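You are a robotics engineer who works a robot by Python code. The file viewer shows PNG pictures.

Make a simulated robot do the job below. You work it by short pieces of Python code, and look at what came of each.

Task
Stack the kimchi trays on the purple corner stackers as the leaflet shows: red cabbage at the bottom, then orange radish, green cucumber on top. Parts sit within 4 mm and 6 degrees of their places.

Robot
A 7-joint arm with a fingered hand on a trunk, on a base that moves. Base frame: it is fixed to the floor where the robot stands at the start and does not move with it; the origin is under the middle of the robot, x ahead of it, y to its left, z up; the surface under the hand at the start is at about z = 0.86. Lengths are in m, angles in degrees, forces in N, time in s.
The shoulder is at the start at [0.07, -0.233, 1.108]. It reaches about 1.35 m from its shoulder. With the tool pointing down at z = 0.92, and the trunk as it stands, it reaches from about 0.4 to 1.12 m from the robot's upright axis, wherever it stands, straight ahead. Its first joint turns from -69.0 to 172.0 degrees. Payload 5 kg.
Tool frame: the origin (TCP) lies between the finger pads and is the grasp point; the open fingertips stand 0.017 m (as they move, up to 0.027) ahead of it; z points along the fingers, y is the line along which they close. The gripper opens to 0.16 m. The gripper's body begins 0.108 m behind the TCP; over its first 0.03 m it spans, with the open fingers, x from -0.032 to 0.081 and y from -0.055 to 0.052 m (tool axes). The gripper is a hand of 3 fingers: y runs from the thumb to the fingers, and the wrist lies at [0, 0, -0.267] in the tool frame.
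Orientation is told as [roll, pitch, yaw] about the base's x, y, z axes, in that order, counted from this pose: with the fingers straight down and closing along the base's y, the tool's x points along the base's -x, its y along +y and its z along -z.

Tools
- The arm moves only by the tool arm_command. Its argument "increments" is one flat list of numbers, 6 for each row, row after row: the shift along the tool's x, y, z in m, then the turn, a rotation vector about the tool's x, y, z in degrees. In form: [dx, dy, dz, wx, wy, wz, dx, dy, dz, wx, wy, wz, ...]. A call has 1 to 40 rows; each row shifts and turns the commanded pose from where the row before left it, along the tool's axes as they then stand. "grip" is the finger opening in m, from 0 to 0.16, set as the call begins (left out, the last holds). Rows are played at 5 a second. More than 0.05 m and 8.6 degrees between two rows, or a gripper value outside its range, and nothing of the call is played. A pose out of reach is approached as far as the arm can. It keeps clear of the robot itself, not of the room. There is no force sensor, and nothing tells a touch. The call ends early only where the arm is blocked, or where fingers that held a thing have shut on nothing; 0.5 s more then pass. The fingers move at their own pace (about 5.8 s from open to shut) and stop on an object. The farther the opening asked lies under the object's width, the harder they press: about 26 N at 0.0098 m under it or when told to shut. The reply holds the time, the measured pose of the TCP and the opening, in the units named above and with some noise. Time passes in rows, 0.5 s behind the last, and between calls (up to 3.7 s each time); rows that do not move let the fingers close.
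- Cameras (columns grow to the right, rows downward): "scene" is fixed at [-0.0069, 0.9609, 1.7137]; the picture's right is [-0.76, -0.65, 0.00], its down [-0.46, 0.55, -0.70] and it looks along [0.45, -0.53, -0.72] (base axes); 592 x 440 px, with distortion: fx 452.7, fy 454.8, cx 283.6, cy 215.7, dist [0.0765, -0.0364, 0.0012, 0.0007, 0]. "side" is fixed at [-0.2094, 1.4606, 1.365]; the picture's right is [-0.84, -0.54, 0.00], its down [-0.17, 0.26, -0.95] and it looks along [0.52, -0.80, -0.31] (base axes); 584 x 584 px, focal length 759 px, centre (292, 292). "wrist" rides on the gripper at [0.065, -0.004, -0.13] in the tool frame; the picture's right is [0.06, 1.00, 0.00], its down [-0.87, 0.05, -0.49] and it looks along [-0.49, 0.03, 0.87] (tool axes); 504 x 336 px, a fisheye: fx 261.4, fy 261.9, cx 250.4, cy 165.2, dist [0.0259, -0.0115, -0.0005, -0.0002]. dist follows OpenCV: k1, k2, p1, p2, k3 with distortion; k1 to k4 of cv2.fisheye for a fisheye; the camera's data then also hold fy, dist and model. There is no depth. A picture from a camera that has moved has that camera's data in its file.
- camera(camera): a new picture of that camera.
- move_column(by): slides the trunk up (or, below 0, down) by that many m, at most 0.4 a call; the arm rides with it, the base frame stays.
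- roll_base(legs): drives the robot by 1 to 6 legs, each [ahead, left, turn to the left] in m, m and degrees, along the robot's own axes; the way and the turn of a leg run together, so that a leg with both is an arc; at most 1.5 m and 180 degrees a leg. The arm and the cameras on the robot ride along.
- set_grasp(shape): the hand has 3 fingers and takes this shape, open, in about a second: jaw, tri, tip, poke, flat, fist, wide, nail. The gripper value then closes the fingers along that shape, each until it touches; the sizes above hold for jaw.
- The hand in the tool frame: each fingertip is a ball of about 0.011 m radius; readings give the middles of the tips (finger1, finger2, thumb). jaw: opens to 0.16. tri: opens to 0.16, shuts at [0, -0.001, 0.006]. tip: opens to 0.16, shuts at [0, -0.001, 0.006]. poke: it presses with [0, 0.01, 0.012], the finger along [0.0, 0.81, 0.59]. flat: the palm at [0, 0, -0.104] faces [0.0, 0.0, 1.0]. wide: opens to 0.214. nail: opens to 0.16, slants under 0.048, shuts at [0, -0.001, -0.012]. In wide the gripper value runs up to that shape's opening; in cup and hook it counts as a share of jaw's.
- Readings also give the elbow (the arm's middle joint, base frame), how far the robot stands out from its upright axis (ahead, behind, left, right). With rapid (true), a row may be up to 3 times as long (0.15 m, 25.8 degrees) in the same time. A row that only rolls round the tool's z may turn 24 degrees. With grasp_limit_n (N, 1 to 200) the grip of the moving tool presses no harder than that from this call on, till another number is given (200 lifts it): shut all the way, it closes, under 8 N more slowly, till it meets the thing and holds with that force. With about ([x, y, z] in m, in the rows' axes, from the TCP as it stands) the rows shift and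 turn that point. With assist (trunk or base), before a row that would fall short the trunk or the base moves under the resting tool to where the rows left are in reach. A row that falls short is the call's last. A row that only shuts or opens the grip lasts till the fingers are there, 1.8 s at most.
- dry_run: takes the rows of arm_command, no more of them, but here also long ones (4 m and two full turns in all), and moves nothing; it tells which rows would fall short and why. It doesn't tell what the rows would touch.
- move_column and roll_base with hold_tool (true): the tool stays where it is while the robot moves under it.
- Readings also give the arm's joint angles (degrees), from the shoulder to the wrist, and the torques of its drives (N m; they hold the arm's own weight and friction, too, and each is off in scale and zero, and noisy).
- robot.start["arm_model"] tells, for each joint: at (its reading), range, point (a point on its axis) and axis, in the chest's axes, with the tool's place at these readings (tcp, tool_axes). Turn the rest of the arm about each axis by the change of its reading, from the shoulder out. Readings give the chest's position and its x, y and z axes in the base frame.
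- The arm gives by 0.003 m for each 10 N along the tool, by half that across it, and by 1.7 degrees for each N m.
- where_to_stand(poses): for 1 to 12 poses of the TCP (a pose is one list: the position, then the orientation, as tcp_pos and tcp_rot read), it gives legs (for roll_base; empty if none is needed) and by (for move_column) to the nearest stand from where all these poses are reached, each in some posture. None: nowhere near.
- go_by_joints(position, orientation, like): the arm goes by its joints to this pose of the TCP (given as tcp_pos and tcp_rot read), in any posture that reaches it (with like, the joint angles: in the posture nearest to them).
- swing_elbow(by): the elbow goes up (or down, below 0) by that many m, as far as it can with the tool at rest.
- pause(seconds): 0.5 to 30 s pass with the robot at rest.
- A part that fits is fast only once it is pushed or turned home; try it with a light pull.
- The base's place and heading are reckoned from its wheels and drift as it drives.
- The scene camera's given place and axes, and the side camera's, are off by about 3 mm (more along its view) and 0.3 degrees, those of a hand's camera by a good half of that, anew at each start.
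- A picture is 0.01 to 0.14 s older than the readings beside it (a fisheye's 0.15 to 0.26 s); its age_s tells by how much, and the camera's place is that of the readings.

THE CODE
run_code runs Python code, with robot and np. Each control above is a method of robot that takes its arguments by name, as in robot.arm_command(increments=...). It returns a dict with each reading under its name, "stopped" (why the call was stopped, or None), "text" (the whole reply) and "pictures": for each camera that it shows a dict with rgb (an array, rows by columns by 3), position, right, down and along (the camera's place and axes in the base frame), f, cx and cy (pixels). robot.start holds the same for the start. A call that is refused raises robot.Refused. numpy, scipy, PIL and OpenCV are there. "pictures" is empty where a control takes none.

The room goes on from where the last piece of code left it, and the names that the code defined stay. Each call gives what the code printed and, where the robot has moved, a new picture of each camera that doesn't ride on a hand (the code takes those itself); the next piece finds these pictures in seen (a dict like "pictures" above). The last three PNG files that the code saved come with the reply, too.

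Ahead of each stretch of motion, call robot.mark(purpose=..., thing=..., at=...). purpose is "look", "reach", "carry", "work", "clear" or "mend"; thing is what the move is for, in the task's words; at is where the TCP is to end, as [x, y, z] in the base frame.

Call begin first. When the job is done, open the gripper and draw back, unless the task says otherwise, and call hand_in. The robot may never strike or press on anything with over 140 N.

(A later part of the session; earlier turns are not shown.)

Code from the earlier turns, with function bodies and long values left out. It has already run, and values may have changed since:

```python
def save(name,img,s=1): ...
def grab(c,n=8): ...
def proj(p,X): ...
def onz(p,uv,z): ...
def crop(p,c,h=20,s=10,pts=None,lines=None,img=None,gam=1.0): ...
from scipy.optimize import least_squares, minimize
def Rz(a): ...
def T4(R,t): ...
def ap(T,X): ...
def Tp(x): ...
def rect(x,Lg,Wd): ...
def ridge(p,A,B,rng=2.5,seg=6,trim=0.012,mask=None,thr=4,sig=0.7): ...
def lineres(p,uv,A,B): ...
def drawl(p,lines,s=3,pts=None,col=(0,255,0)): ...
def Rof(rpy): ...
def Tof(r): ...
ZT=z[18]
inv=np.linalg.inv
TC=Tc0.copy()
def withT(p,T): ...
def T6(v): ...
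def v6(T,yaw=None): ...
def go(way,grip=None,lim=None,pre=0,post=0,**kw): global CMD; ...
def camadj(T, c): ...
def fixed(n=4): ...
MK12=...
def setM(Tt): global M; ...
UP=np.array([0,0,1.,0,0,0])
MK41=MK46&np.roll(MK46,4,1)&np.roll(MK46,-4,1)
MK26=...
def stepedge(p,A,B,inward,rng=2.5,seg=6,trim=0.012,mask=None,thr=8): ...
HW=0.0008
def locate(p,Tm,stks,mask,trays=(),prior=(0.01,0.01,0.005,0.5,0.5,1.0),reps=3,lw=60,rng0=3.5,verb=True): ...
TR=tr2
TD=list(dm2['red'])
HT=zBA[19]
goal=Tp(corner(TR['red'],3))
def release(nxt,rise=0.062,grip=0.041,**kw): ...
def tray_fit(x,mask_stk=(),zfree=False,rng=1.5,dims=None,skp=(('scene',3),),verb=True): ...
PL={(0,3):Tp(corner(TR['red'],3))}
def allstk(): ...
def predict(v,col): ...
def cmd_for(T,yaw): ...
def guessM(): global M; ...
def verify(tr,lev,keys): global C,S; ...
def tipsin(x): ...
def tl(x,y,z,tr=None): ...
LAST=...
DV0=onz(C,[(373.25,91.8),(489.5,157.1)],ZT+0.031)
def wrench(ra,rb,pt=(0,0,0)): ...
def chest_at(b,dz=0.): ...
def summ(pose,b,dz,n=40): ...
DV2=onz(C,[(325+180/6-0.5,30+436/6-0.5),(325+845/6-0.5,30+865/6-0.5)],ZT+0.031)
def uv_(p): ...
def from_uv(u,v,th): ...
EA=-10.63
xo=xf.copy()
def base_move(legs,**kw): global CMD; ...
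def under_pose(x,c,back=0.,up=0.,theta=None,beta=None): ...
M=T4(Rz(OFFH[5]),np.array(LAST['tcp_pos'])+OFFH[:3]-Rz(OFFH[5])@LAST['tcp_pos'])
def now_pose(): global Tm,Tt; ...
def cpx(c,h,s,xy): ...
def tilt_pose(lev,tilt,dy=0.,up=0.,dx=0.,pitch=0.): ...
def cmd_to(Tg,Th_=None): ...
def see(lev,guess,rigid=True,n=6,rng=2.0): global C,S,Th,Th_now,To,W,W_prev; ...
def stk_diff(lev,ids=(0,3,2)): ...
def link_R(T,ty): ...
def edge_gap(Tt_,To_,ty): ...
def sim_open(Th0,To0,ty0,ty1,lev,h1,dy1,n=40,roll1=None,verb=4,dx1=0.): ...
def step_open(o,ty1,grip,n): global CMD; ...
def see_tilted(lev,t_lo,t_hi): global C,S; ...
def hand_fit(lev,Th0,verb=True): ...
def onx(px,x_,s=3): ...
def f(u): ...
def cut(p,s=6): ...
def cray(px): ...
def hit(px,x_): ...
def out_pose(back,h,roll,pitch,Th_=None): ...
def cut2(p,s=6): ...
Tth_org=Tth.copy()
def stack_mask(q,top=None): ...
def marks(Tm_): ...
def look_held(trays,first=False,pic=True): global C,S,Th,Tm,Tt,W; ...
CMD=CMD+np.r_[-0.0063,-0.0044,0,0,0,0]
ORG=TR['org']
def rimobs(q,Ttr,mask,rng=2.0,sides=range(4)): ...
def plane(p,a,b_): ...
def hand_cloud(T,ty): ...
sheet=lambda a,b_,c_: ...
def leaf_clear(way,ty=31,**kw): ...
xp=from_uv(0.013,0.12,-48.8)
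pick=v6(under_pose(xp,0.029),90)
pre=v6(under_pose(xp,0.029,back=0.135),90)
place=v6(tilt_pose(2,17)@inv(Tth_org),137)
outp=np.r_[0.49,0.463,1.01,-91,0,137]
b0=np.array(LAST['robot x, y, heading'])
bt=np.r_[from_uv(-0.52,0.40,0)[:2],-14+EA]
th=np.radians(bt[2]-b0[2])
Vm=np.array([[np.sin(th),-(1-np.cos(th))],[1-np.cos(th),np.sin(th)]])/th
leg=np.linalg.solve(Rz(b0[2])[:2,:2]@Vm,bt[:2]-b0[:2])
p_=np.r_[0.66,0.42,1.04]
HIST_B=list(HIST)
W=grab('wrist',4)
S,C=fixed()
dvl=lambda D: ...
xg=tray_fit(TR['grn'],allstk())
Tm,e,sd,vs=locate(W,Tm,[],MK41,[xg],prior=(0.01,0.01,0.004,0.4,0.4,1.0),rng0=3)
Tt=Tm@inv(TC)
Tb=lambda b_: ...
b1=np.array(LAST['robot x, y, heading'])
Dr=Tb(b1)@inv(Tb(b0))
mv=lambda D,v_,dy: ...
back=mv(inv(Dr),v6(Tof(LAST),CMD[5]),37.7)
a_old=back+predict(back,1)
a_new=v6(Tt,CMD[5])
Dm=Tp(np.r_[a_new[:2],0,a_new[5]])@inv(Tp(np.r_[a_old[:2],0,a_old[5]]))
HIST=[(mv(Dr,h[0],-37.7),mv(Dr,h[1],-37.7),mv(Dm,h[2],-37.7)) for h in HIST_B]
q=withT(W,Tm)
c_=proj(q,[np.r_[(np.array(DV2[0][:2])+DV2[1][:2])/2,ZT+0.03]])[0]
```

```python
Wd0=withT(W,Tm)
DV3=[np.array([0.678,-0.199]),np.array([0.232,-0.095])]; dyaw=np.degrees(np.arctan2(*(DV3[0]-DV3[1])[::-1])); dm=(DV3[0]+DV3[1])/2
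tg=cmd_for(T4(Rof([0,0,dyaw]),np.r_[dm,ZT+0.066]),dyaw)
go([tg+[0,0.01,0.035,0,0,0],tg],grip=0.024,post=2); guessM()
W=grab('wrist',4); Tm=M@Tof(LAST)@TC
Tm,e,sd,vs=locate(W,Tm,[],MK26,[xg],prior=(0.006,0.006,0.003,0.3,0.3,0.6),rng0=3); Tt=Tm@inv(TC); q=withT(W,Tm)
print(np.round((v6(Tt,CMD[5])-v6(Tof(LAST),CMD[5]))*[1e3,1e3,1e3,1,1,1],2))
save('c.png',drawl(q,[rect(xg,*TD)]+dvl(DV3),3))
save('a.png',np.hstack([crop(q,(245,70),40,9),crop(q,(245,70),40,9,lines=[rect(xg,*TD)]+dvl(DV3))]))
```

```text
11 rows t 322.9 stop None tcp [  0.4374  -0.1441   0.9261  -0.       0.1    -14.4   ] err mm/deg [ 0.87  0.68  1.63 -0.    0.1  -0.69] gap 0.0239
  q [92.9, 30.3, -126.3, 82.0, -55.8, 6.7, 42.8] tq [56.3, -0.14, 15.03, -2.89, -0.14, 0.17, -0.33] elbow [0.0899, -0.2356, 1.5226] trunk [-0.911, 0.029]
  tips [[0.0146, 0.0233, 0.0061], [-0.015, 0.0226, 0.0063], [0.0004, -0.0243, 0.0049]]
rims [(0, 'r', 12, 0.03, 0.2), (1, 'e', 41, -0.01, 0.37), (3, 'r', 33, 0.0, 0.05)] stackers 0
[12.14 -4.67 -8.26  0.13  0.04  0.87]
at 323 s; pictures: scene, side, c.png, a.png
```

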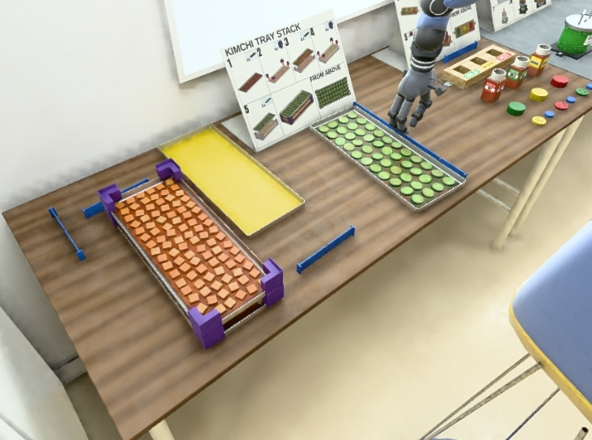

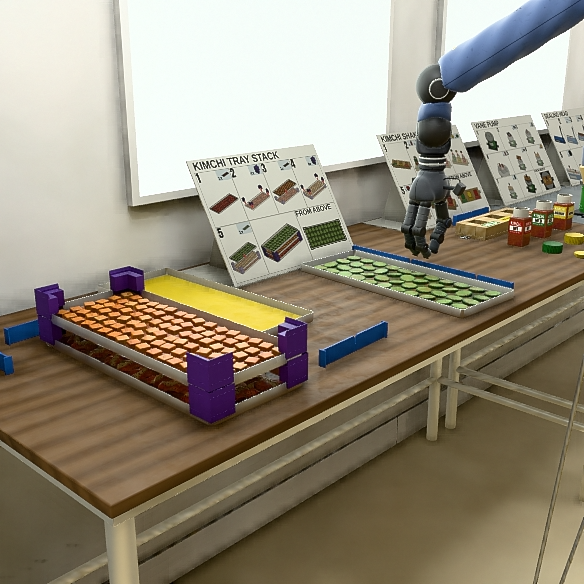

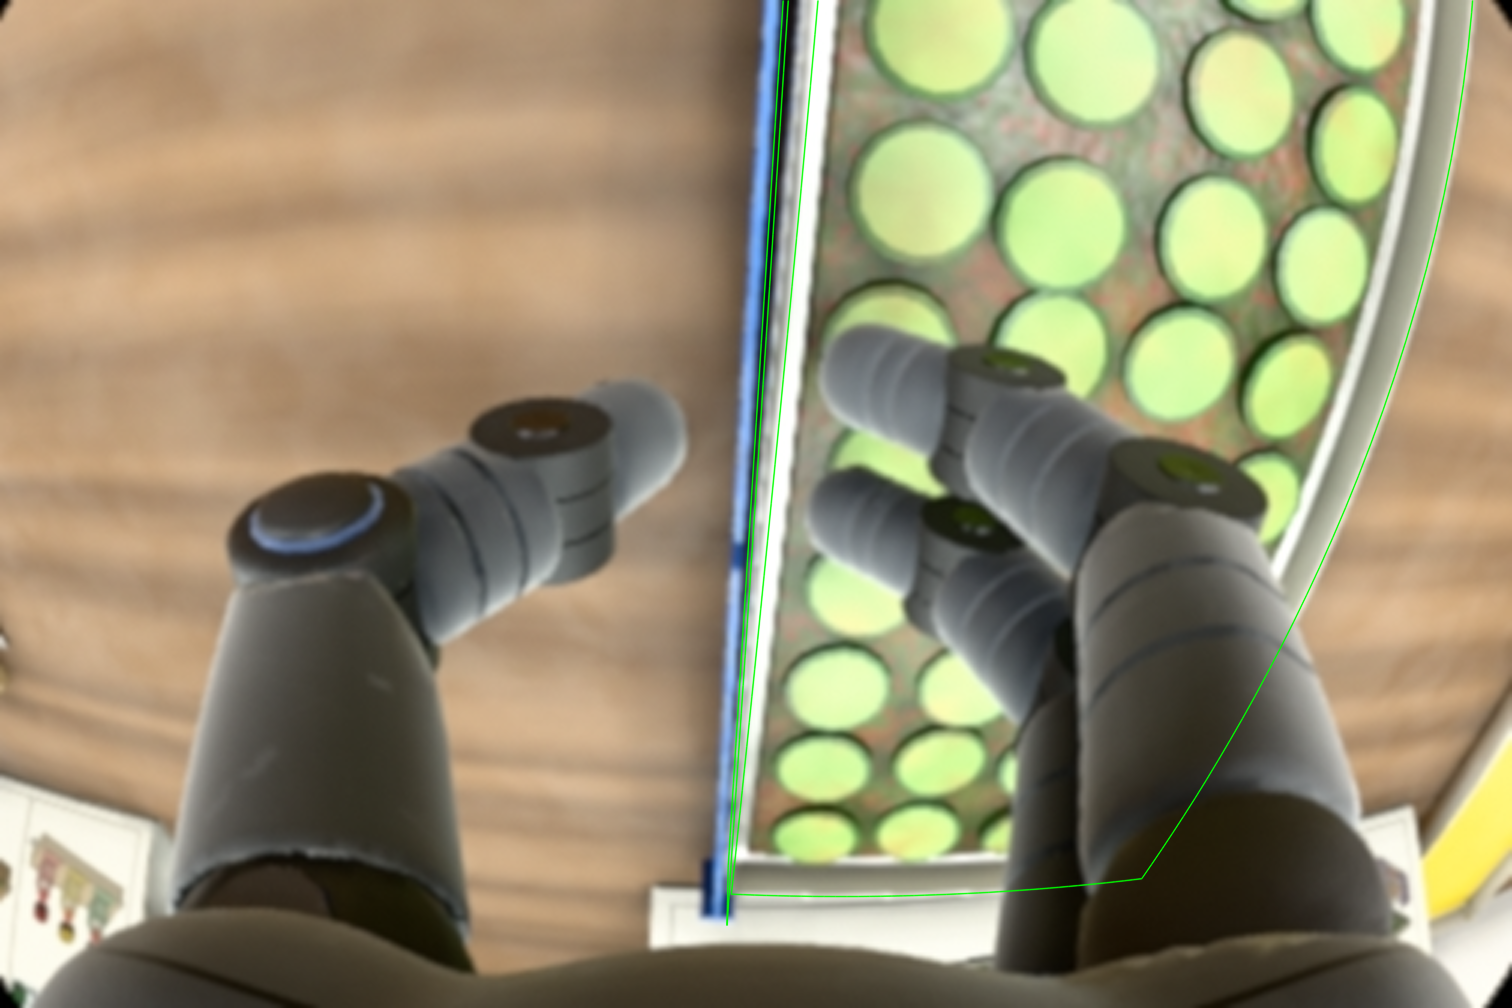

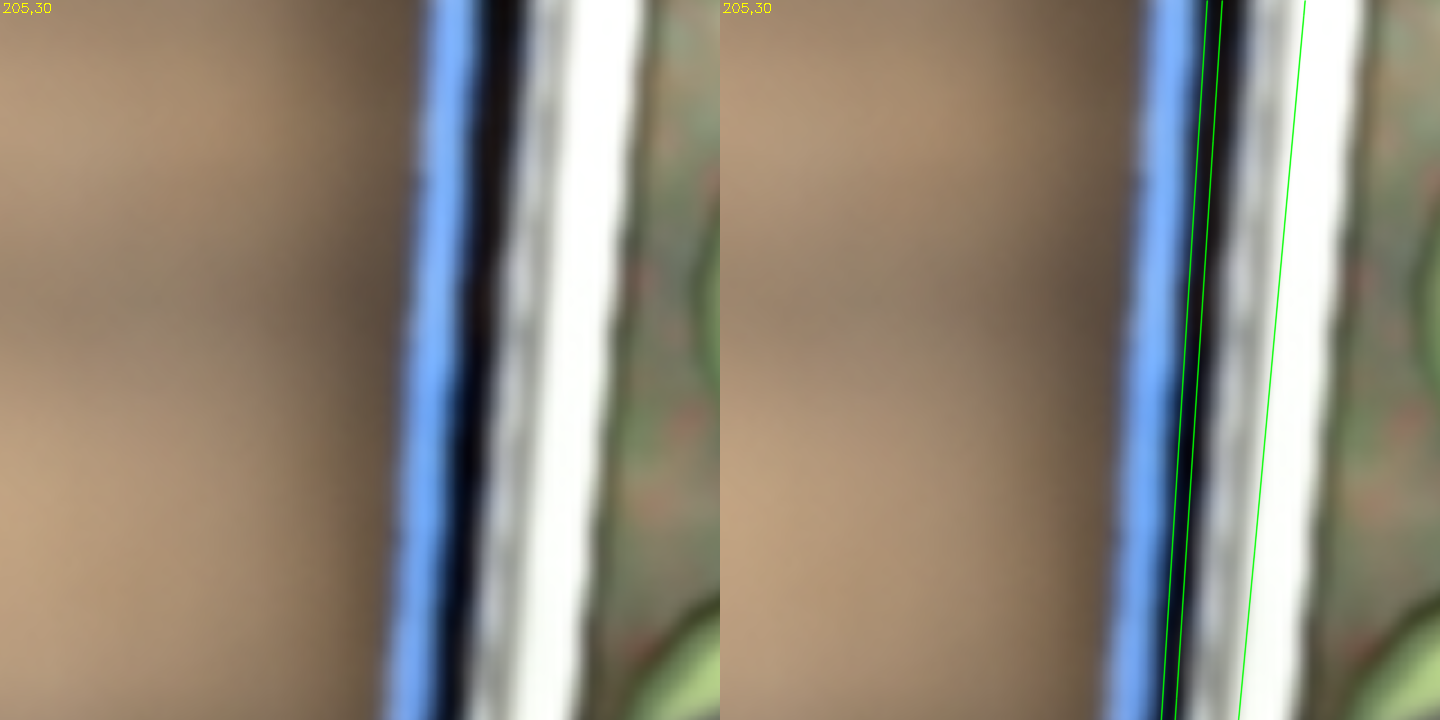

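```python
Tm=T4(np.eye(3),[0,0.002,0])@M@Tof(LAST)@TC; l=rect(xg,*TD); q=withT(W,Tm)
ue=np.array([cpx((245,70),40,9,p_) for p_ in ((524,20),(500,300),(482,500),(467,700))]); nin=Tp(xg)[:3,1]
for k in range(3):
    q=withT(W,Tm); ob=[(i,ridge(q,l[i],l[i+1],rng=4 if k==0 else 1.5,mask=MK26,sig=0.9,thr=2)) for i in (0,3)]; T0_=M@Tof(LAST)@TC
    f=lambda c:np.r_[np.concatenate([lineres(withT(W,camadj(T0_,c)),uv,l[i],l[i+1]) for i,uv in ob])/0.4,lineres(withT(W,camadj(T0_,c)),ue,l[1]-nin*HW,l[2]-nin*HW)/0.15,c/[0.004,0.004,0.003,0.2,0.2,0.5]]
    c=least_squares(f,np.zeros(6),loss='soft_l1',x_scale=[1e-3]*3+[.3]*3).x; Tm=camadj(T0_,c)
Tt=Tm@inv(TC); setM(Tt); q=withT(W,Tm)
u1=np.array([cpx((245,70),40,9,p_) for p_ in ((453,20),(436,300),(424,500),(412,700))]+[(np.array(p_)+.5)/3-.5 for p_ in ((742,480),(734,620),(723,800))])
u0=np.array([np.array([94,110])+(np.array(p_)+.5)/12-.5 for p_ in ((262,10),(296,190),(330,350),(366,510))])
def dline(u): return ap(Tp(xg),[[0.23,u[0],u[2]-HT],[-0.23,u[1],u[2]-HT]])
so=least_squares(lambda u:np.r_[lineres(q,u1,*dline(u)),lineres(Wd0,u0,*dline(u))],[-0.1,-0.1,0.031],x_scale=1e-3); print('far y, near y, height',so.x*1e3,np.round(so.fun,2)); DL=dline(so.x)
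print('notches along tray',[ap(inv(Tp(xg)),onz(p,[(np.array(p_)+.5)/3-.5],ZT+so.x[2]))[0,0] for p,p_ in ((q,(738,556)),(Wd0,(316,110)))])
print('divider in tool',np.round(ap(inv(Tt),DL)*1e3,1)); tipsin(xg)
```

```text
map - tcp reading [ 17.49  -2.21 -11.36   0.09  -0.01   0.8 ]
far y, near y, height [ -98.2222 -104.1246   30.432 ] [-0.13 -0.02  0.05  0.11 -0.02  0.1  -0.1   0.12 -0.01 -0.03 -0.09]
notches along tray [np.float64(0.05434000080410084), np.float64(-0.1263056891639699)]
divider in tool [[-221.3    0.2   35.3]
 [ 238.7   -1.5   36. ]]
tips in tray frame (z over its bottom) mm [[-6.1, -77.3, 60.0], [23.5, -77.8, 59.8], [8.6, -124.8, 61.1]]
at 323 s; pictures: none, as the robot has not moved
```

```python
dyaw=np.degrees(np.arctan2(*(DL[0]-DL[1])[1::-1])); pm=DL[1]+(DL[0]-DL[1])*(0.23+0.008)/0.46
Rg=Rof([3,0,dyaw]); Tg=T4(Rg,np.r_[pm[:2],ZT+0.0292]-Rg@[0,-0.0006,0.0055]); d=v6(Tg,CMD[5])-v6(Tt,CMD[5]); d[4]=0; print(np.round(d,4))
REF_D=LAST
go([CMD+d],acc=0.004,vmax=0.01,grip=0.016,post=1)
def look_div():
    global W,Tm,Tt
    guessM(); W=grab('wrist',4); T0_=M@Tof(LAST)@TC; Tm=T0_; l=rect(xg,*TD)
    for k in range(3):
        q=withT(W,Tm); ob=[(i,ridge(q,l[i],l[i+1],rng=4 if k==0 else 1.5,mask=MK26&MK12,sig=0.9,thr=2)) for i in (0,3)]; ue=stepedge(q,l[1]-nin*HW,l[2]-nin*HW,nin,rng=2 if k==0 else 1.2,mask=MK26&MK12)
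        f=lambda c:np.r_[np.concatenate([lineres(withT(W,camadj(T0_,c)),uv,l[i],l[i+1]) for i,uv in ob])/0.4,lineres(withT(W,camadj(T0_,c)),ue,l[1]-nin*HW,l[2]-nin*HW)/0.5,c/[0.003,0.003,0.002,0.2,0.2,0.4]]
        c=least_squares(f,np.zeros(6),loss='soft_l1',x_scale=[1e-3]*3+[.3]*3).x; Tm=camadj(T0_,c)
    Tt=Tm@inv(TC); print(np.round(c*[1e3,1e3,1e3,1,1,1],2)); tipsin(xg); save('c.png',drawl(withT(W,Tm),[l],3))
look_div(); print('divider in tool',np.round(ap(inv(Tt),DL)*1e3,1),wrench(REF_D,LAST))
```

```text
[-0.0008 -0.0001 -0.0313  2.9117  0.      0.211 ]
7 rows t 324.4 stop None tcp [  0.4364  -0.1446   0.8925   2.6      0.2    -13.9   ] err mm/deg [ 0.68  0.23 -0.62 -0.31  0.2  -0.4 ] gap 0.015
  q [90.2, 30.5, -126.5, 79.4, -52.4, 8.2, 40.5] tq [58.02, 0.36, 15.32, -1.85, 0.01, 0.04, -0.32] elbow [0.0866, -0.2388, 1.5015] trunk [-0.911, 0.029]
  tips [[0.0152, 0.0183, 0.0065], [-0.0144, 0.0177, 0.0076], [-0.0003, -0.0195, 0.0043]]
[-2.37 -0.41  3.31  0.08 -0.13 -0.1 ]
tips in tray frame (z over its bottom) mm [[-9.0, -85.1, 30.3], [20.7, -85.2, 29.1], [7.1, -122.8, 30.7]]
divider in tool [[-223.5    1.5    5.2]
 [ 236.5    2.8    6. ]] (array([ 4.5, -1.3, -3.3]), array([0.29, 1.67, 0.08]))
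at 324 s; pictures: scene, side, c.png
```

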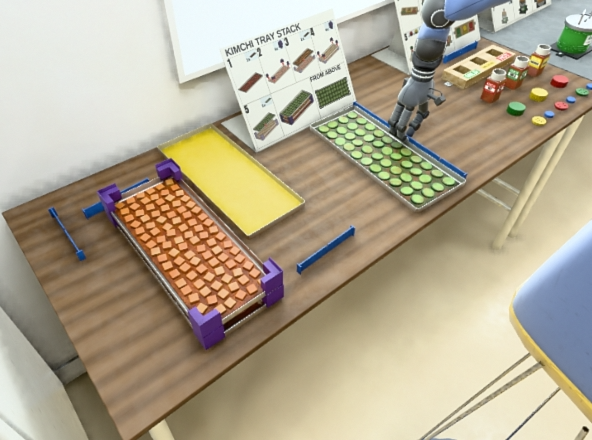

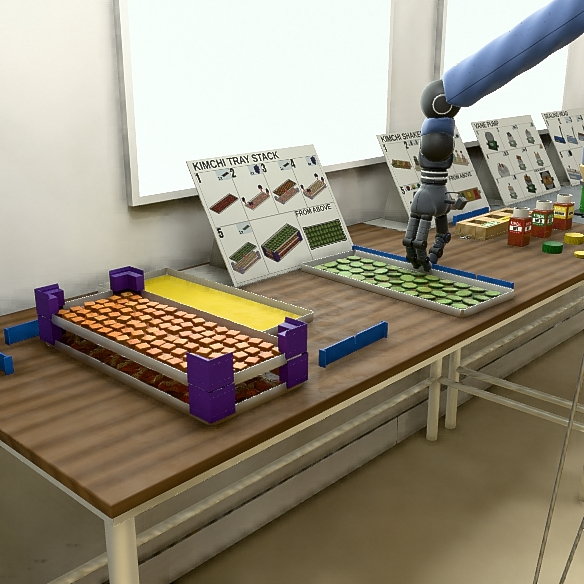

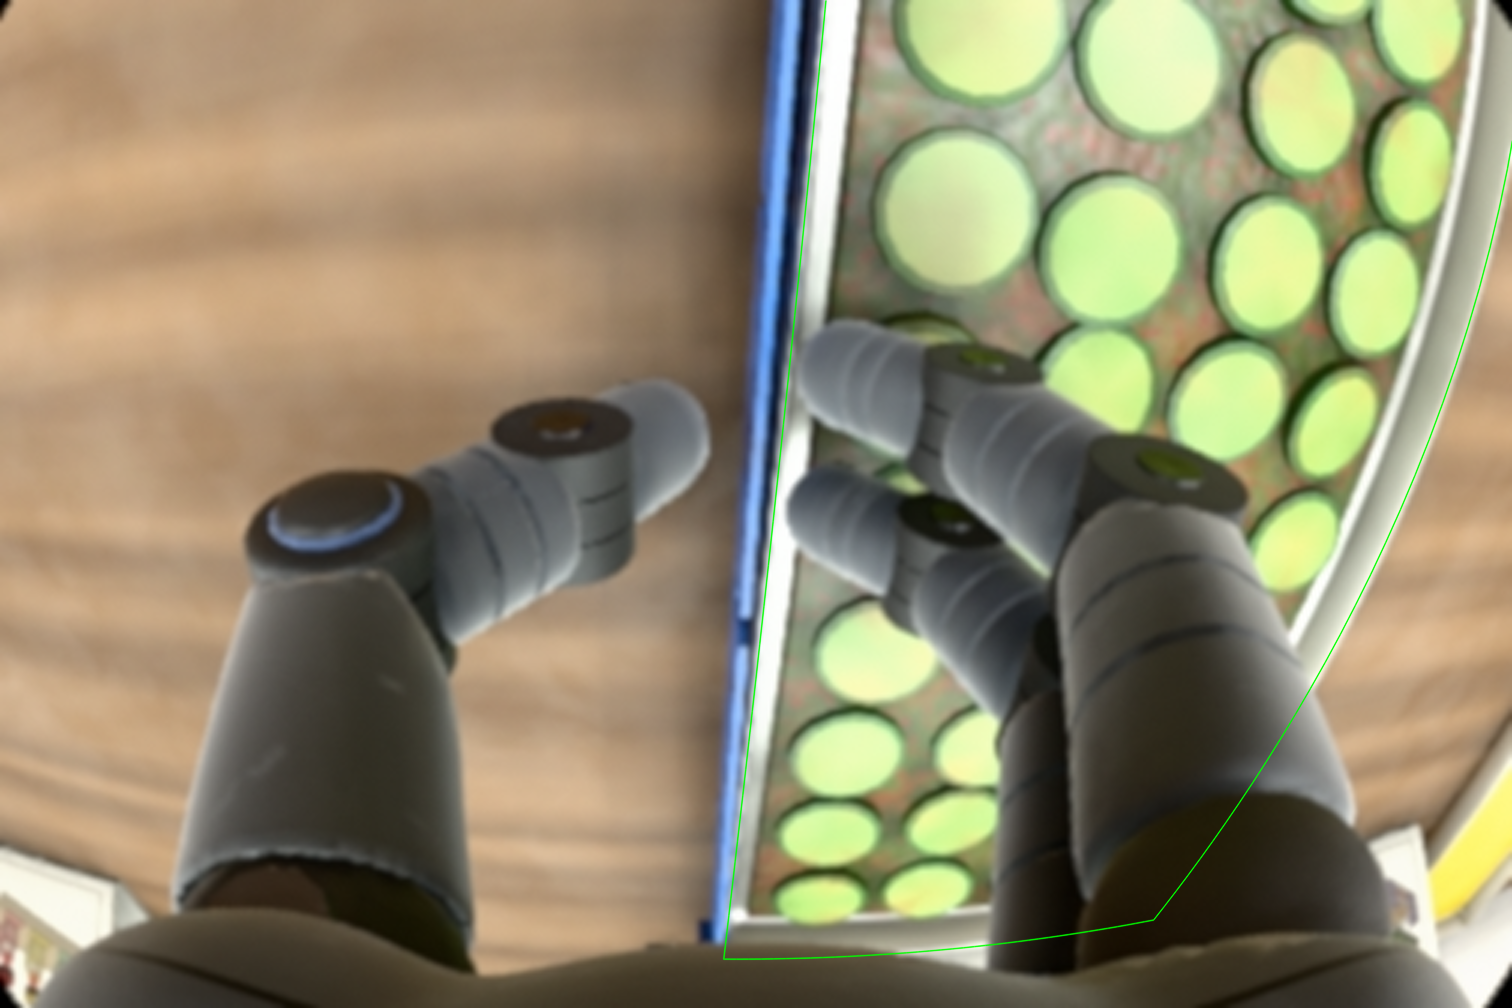

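```python
REF_D=LAST
go([CMD-0.0012*UP],grip=0.0,lim=8,acc=0.002,post=4); print(wrench(REF_D,LAST)); Wd1=grab('wrist',3)
if 0.0005<LAST['finger_gap']<0.006:
    go([CMD+tl(0,-8,0,xg)],acc=0.002,vmax=0.003,post=1); print(wrench(REF_D,LAST))
look_div(); save('a.png',np.hstack([crop(Wd1,(252,130),60,6,gam=0.8),crop(W,(252,130),60,6,gam=0.8)]))
```

```text
6 rows t 326.4 stop None tcp [  0.4364  -0.1423   0.8931   3.1      0.     -13.8   ] err mm/deg [ 0.68  2.53  1.18  0.19  0.   -0.3 ] gap 0.0011
  q [90.1, 30.6, -126.4, 79.5, -52.3, 8.4, 40.4] tq [54.51, 1.39, 12.62, -5.54, -0.72, -0.48, -0.29] elbow [0.0838, -0.2386, 1.5036] trunk [-0.911, 0.029]
  tips [[0.0155, 0.0123, 0.0061], [-0.0154, 0.012, 0.0058], [-0.0003, -0.0092, 0.0042]]
(array([-8.6,  5.6,  8.4]), array([-0.62, -3.11, -0.13]))
5 rows t 327.7 stop None tcp [  0.4348  -0.1486   0.8957   3.2      0.     -13.8   ] err mm/deg [ 1.03  3.99  3.78  0.29  0.   -0.3 ] gap 0.002
  q [90.2, 31.1, -126.3, 79.2, -52.2, 8.7, 39.7] tq [52.96, 3.81, 11.23, -5.76, -1.33, -0.99, -0.37] elbow [0.0797, -0.2406, 1.5021] trunk [-0.911, 0.029]
  tips [[0.0151, 0.012, 0.0061], [-0.0154, 0.012, 0.0058], [0.0003, -0.0083, 0.0032]]
(array([-5.3,  7.1,  8.7]), array([-0.46, -2.24, -0.17]))
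[-0.7   0.71  2.2   0.16  0.27  0.54]
tips in tray frame (z over its bottom) mm [[-7.8, -94.7, 32.9], [22.7, -93.8, 33.0], [7.6, -114.7, 34.5]]
at 328 s; pictures: scene, side, c.png, a.png
```

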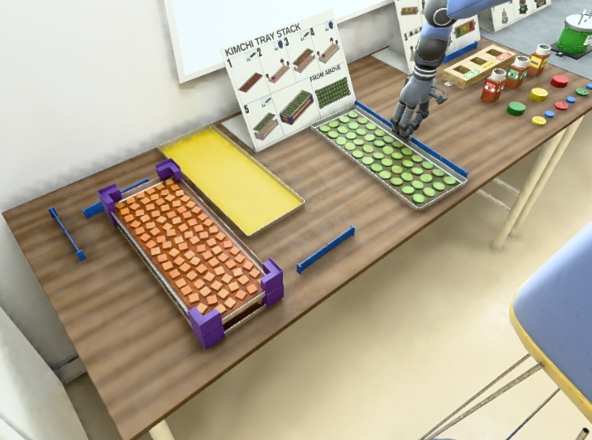

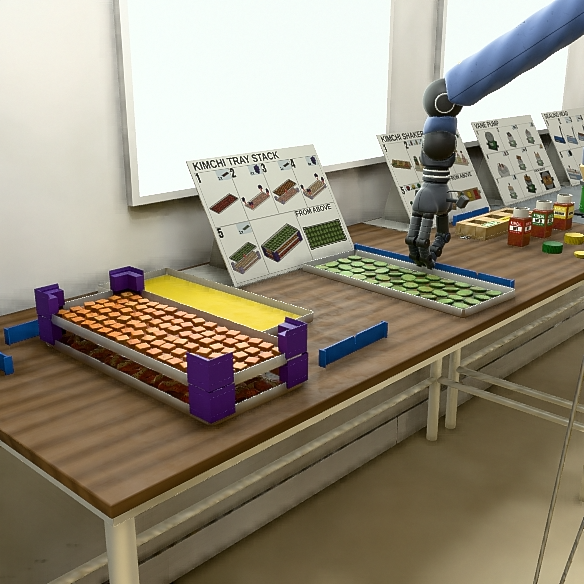

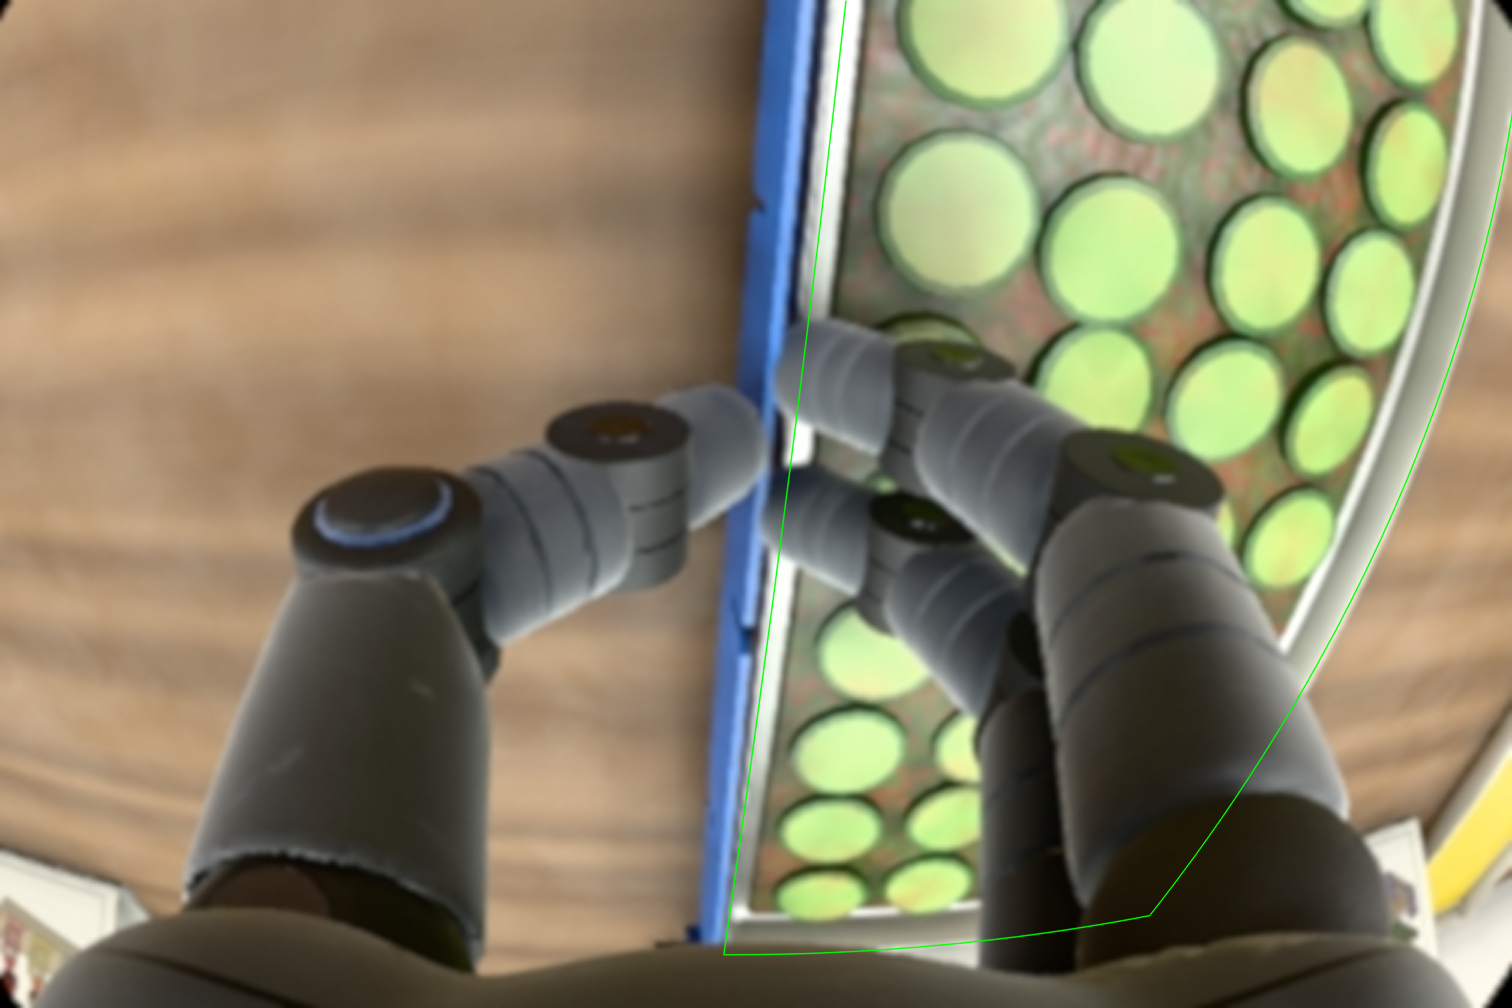

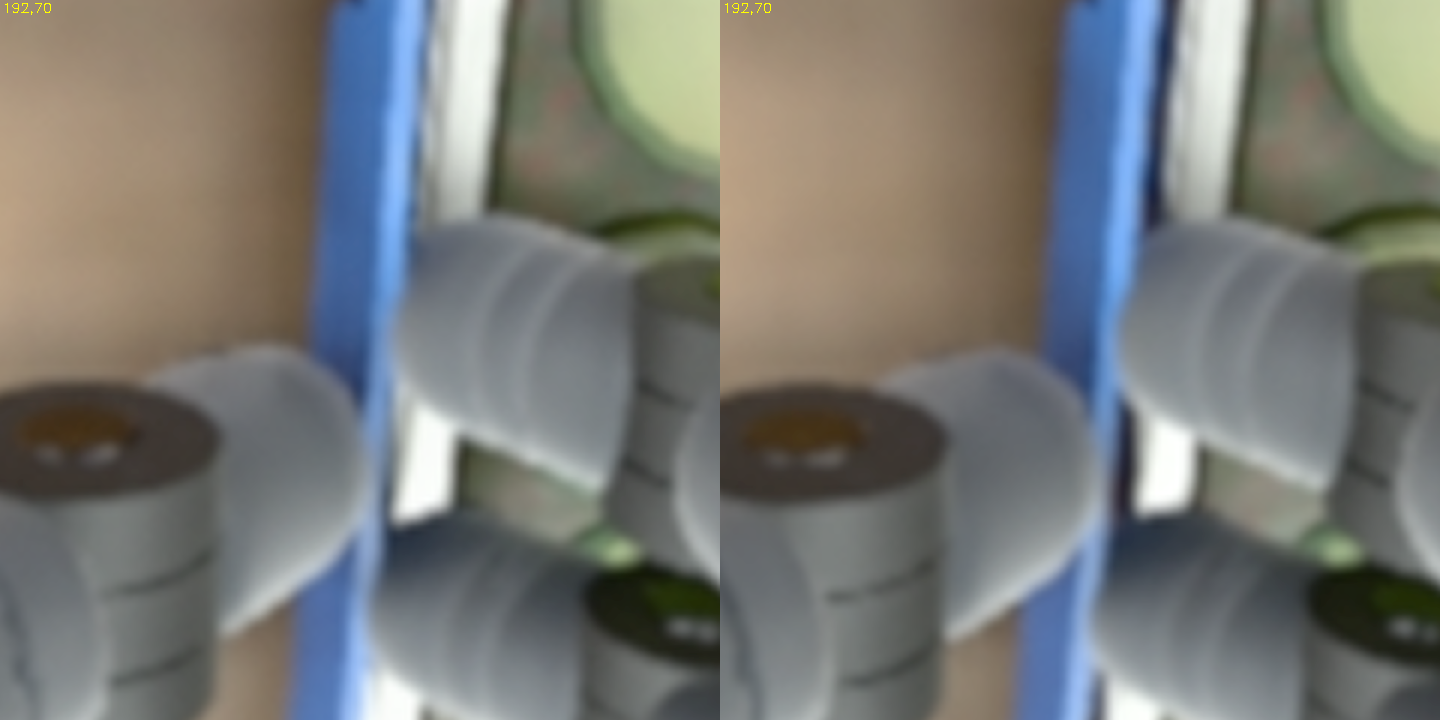

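```python
go([CMD+0.0048*UP,CMD+0.0048*UP+tl(0,-20,0,xg)],acc=0.002,vmax=0.005,post=1,blend=0.002); print(wrench(REF_D,LAST))
S,C=fixed(); xg=tray_fit(xg+[-0.001,-0.004,0,0],allstk(),rng=2.2,skp=(('scene',3),('scene',1),('side',1)))
look_div()
mvd=np.r_[Tt[:2,3]-pm[:2],0]; DLn=DL+mvd
save('a.png',np.vstack([np.hstack([crop(p,proj(p,[D_-[0,0,0.01]])[0],16,12,lines=ls) for D_ in DLn for ls in (None,dvl(DLn)+[rect(xg,*TD)])]) for p in (S,C)]))
```

```text
9 rows t 329.6 stop None tcp [  0.4282  -0.1682   0.8963   3.1      0.2    -13.8   ] err mm/deg [-0.69  3.79 -0.42  0.19  0.2  -0.3 ] gap 0.0012
  q [90.4, 32.1, -126.5, 78.6, -52.5, 9.2, 38.3] tq [58.0, 1.27, 13.36, -5.41, -0.92, -0.73, -0.4] elbow [0.072, -0.2456, 1.5042] trunk [-0.911, 0.029]
  tips [[0.0153, 0.0129, 0.0069], [-0.0154, 0.012, 0.0058], [0.0003, -0.0083, 0.0032]]
(array([-7. ,  5.6,  3.8]), array([-0.27, -2.74, -0.22]))
tray change mm/deg [ 2.86  9.44  0.   -0.53] [('si', 0, 8, -0.29), ('si', 2, 7, 0.0), ('si', 3, 7, -0.03), ('sc', 0, 7, 0.01), ('sc', 2, 8, -0.18)]
[0. 0. 0. 0. 0. 0.]
tips in tray frame (z over its bottom) mm [[-8.4, -120.2, 30.1], [22.3, -120.3, 31.1], [7.2, -141.2, 32.6]]
at 330 s; pictures: scene, side, c.png, a.png
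```

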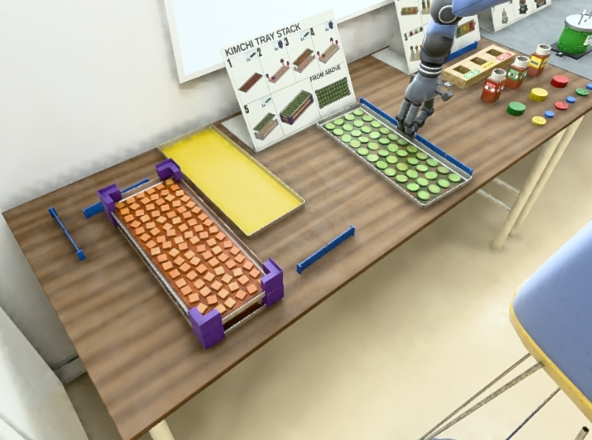

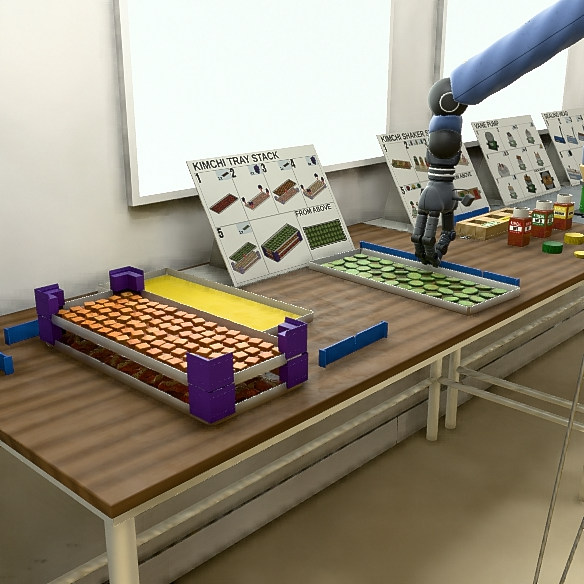

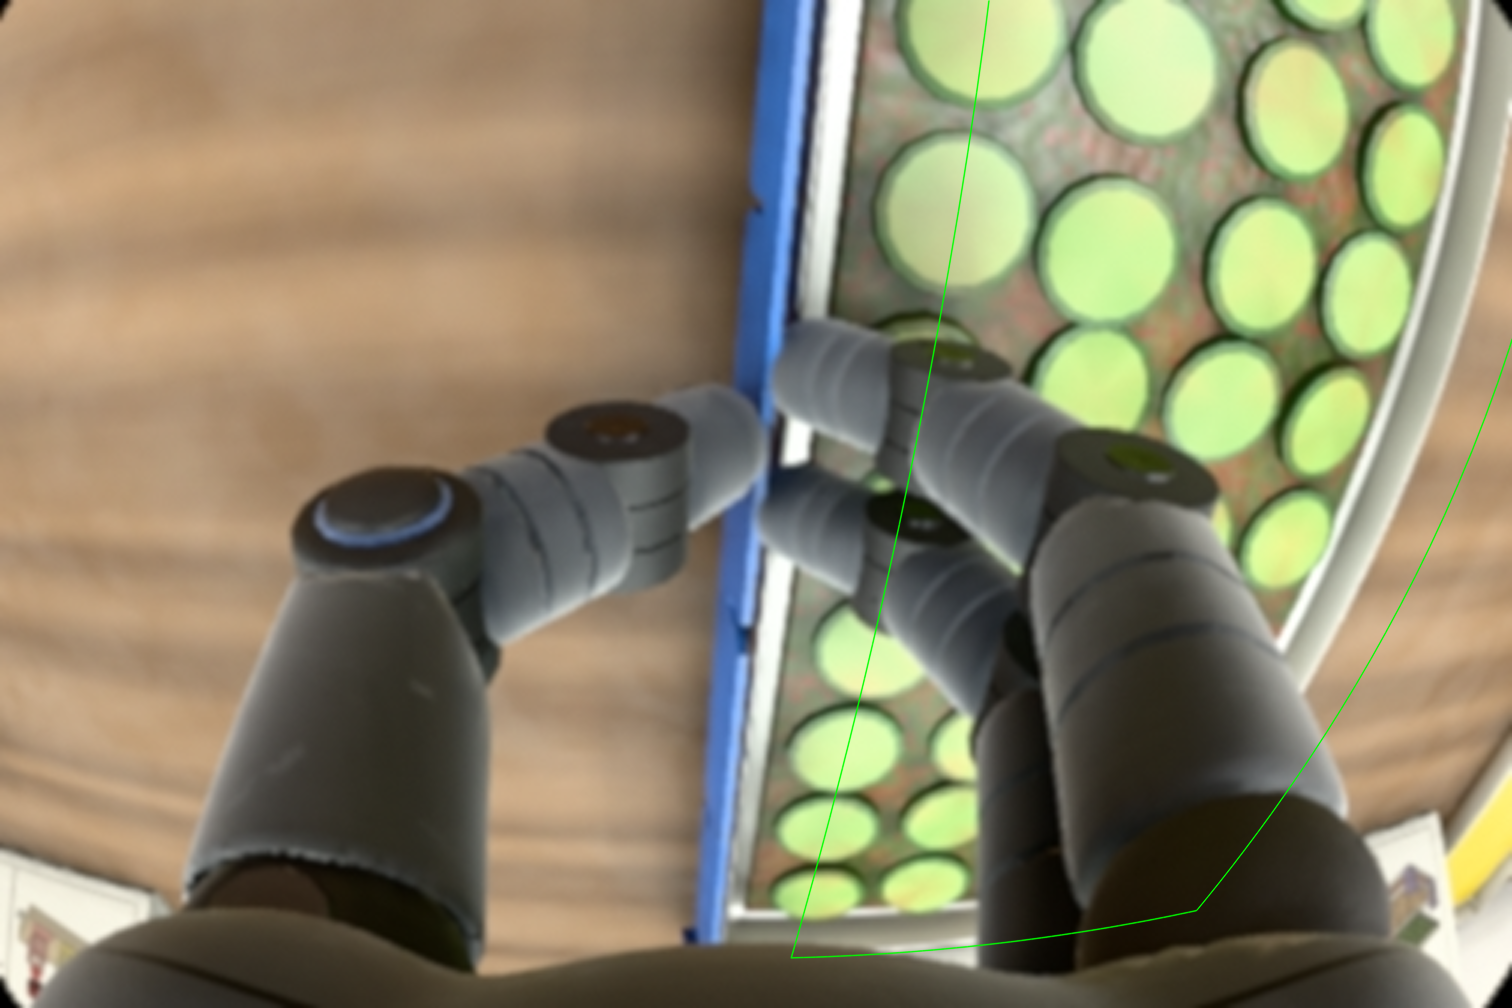

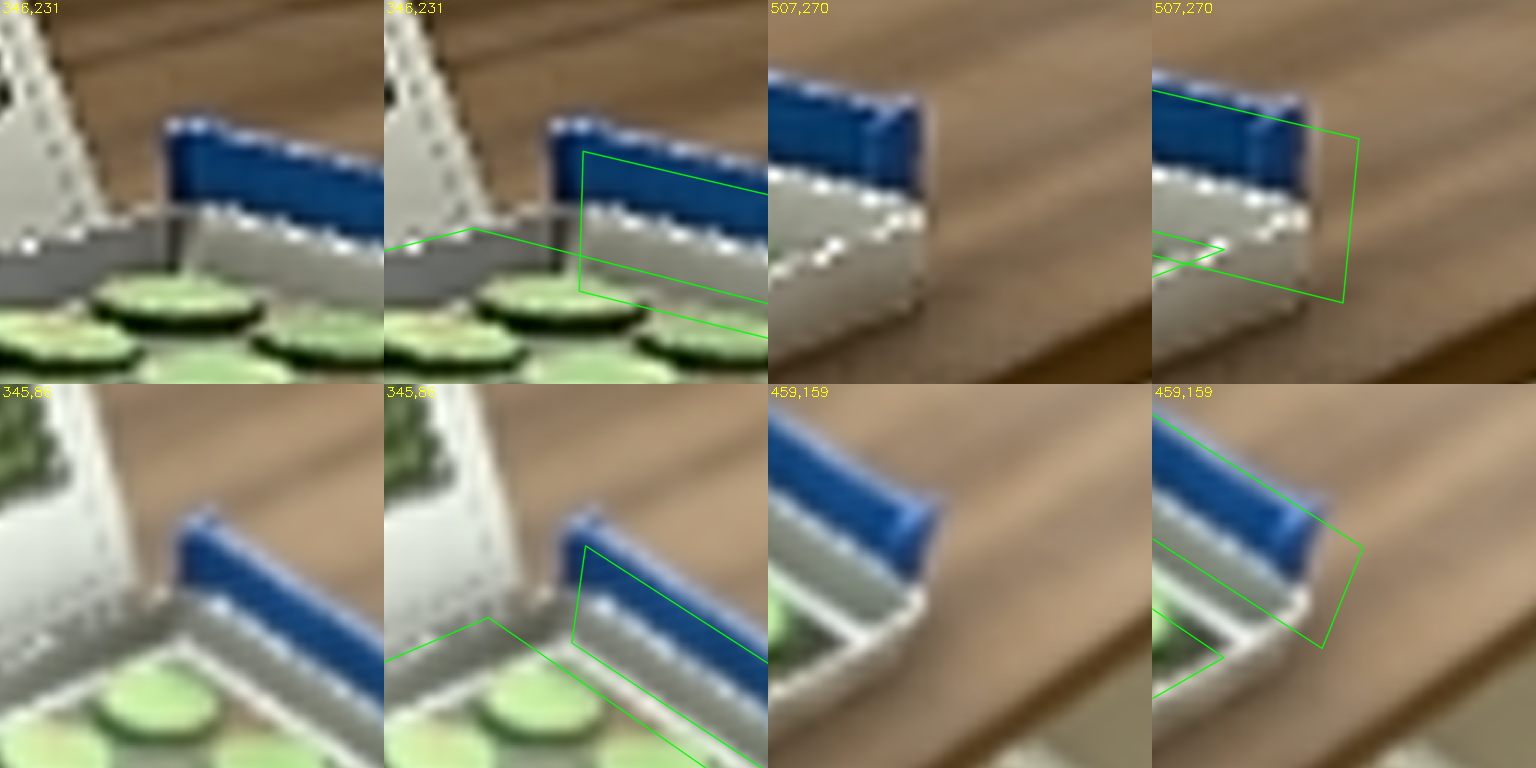

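```python
go([CMD+0.009*UP+tl(0,1.5,0,xg),CMD+0.009*UP+tl(0,-15,0,xg)],acc=0.002,vmax=0.005,post=1,blend=0.002); print(wrench(REF_D,LAST))
S,C=fixed(); xg=TR['grn']+np.r_[tl(0,-26,0,xg)[:3],0]; xg=tray_fit(xg,allstk(),rng=2.2); xg=tray_fit(xg,allstk())
look_div()
mvd=np.r_[Tt[:2,3]-pm[:2],0]; DLn=DL+mvd
save('a.png',np.vstack([np.hstack([crop(p,proj(p,[D_-[0,0,0.005]])[0],16,12,lines=ls) for D_ in DLn for ls in (None,dvl(DLn)+[rect(xg,*TD)])]) for p in (S,C)]))
```

```text
9 rows t 331.7 stop None tcp [  0.4253  -0.1845   0.9049   2.8      0.3    -13.8   ] err mm/deg [ 0.21  2.   -0.82 -0.11  0.3  -0.3 ] gap 0.0001
  q [89.7, 33.8, -123.8, 78.2, -55.1, 8.4, 35.8] tq [57.74, 0.34, 14.83, -3.54, 0.14, 0.14, -0.23] elbow [0.0603, -0.2547, 1.4975] trunk [-0.911, 0.029]
  tips [[0.0148, 0.0117, 0.0053], [-0.0143, 0.0118, 0.0066], [-0.0001, -0.0093, 0.0043]]
(array([-4.6,  2.7,  2.8]), array([-0.79, -1.42,  0.02]))
tray change mm/deg [ 0.7   0.8   0.   -0.24] [('si', 0, 8, -0.26), ('si', 1, 26, -0.0), ('si', 2, 8, 0.02), ('si', 3, 26, 0.21), ('sc', 0, 6, -0.15), ('sc', 1, 21, 0.15), ('sc', 2, 8, -0.16)]
tray change mm/deg [ 0.01 -0.01  0.   -0.  ] [('si', 0, 8, -0.26), ('si', 1, 25, 0.0), ('si', 2, 8, 0.02), ('si', 3, 26, 0.19), ('sc', 0, 6, -0.07), ('sc', 1, 21, 0.17), ('sc', 2, 8, -0.15)]
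[-0.57 -2.48  2.53  0.1  -0.18  0.14]
tips in tray frame (z over its bottom) mm [[-7.2, -109.9, 42.6], [21.9, -109.0, 41.2], [8.3, -130.6, 42.5]]
at 332 s; pictures: scene, side, c.png, a.png
```

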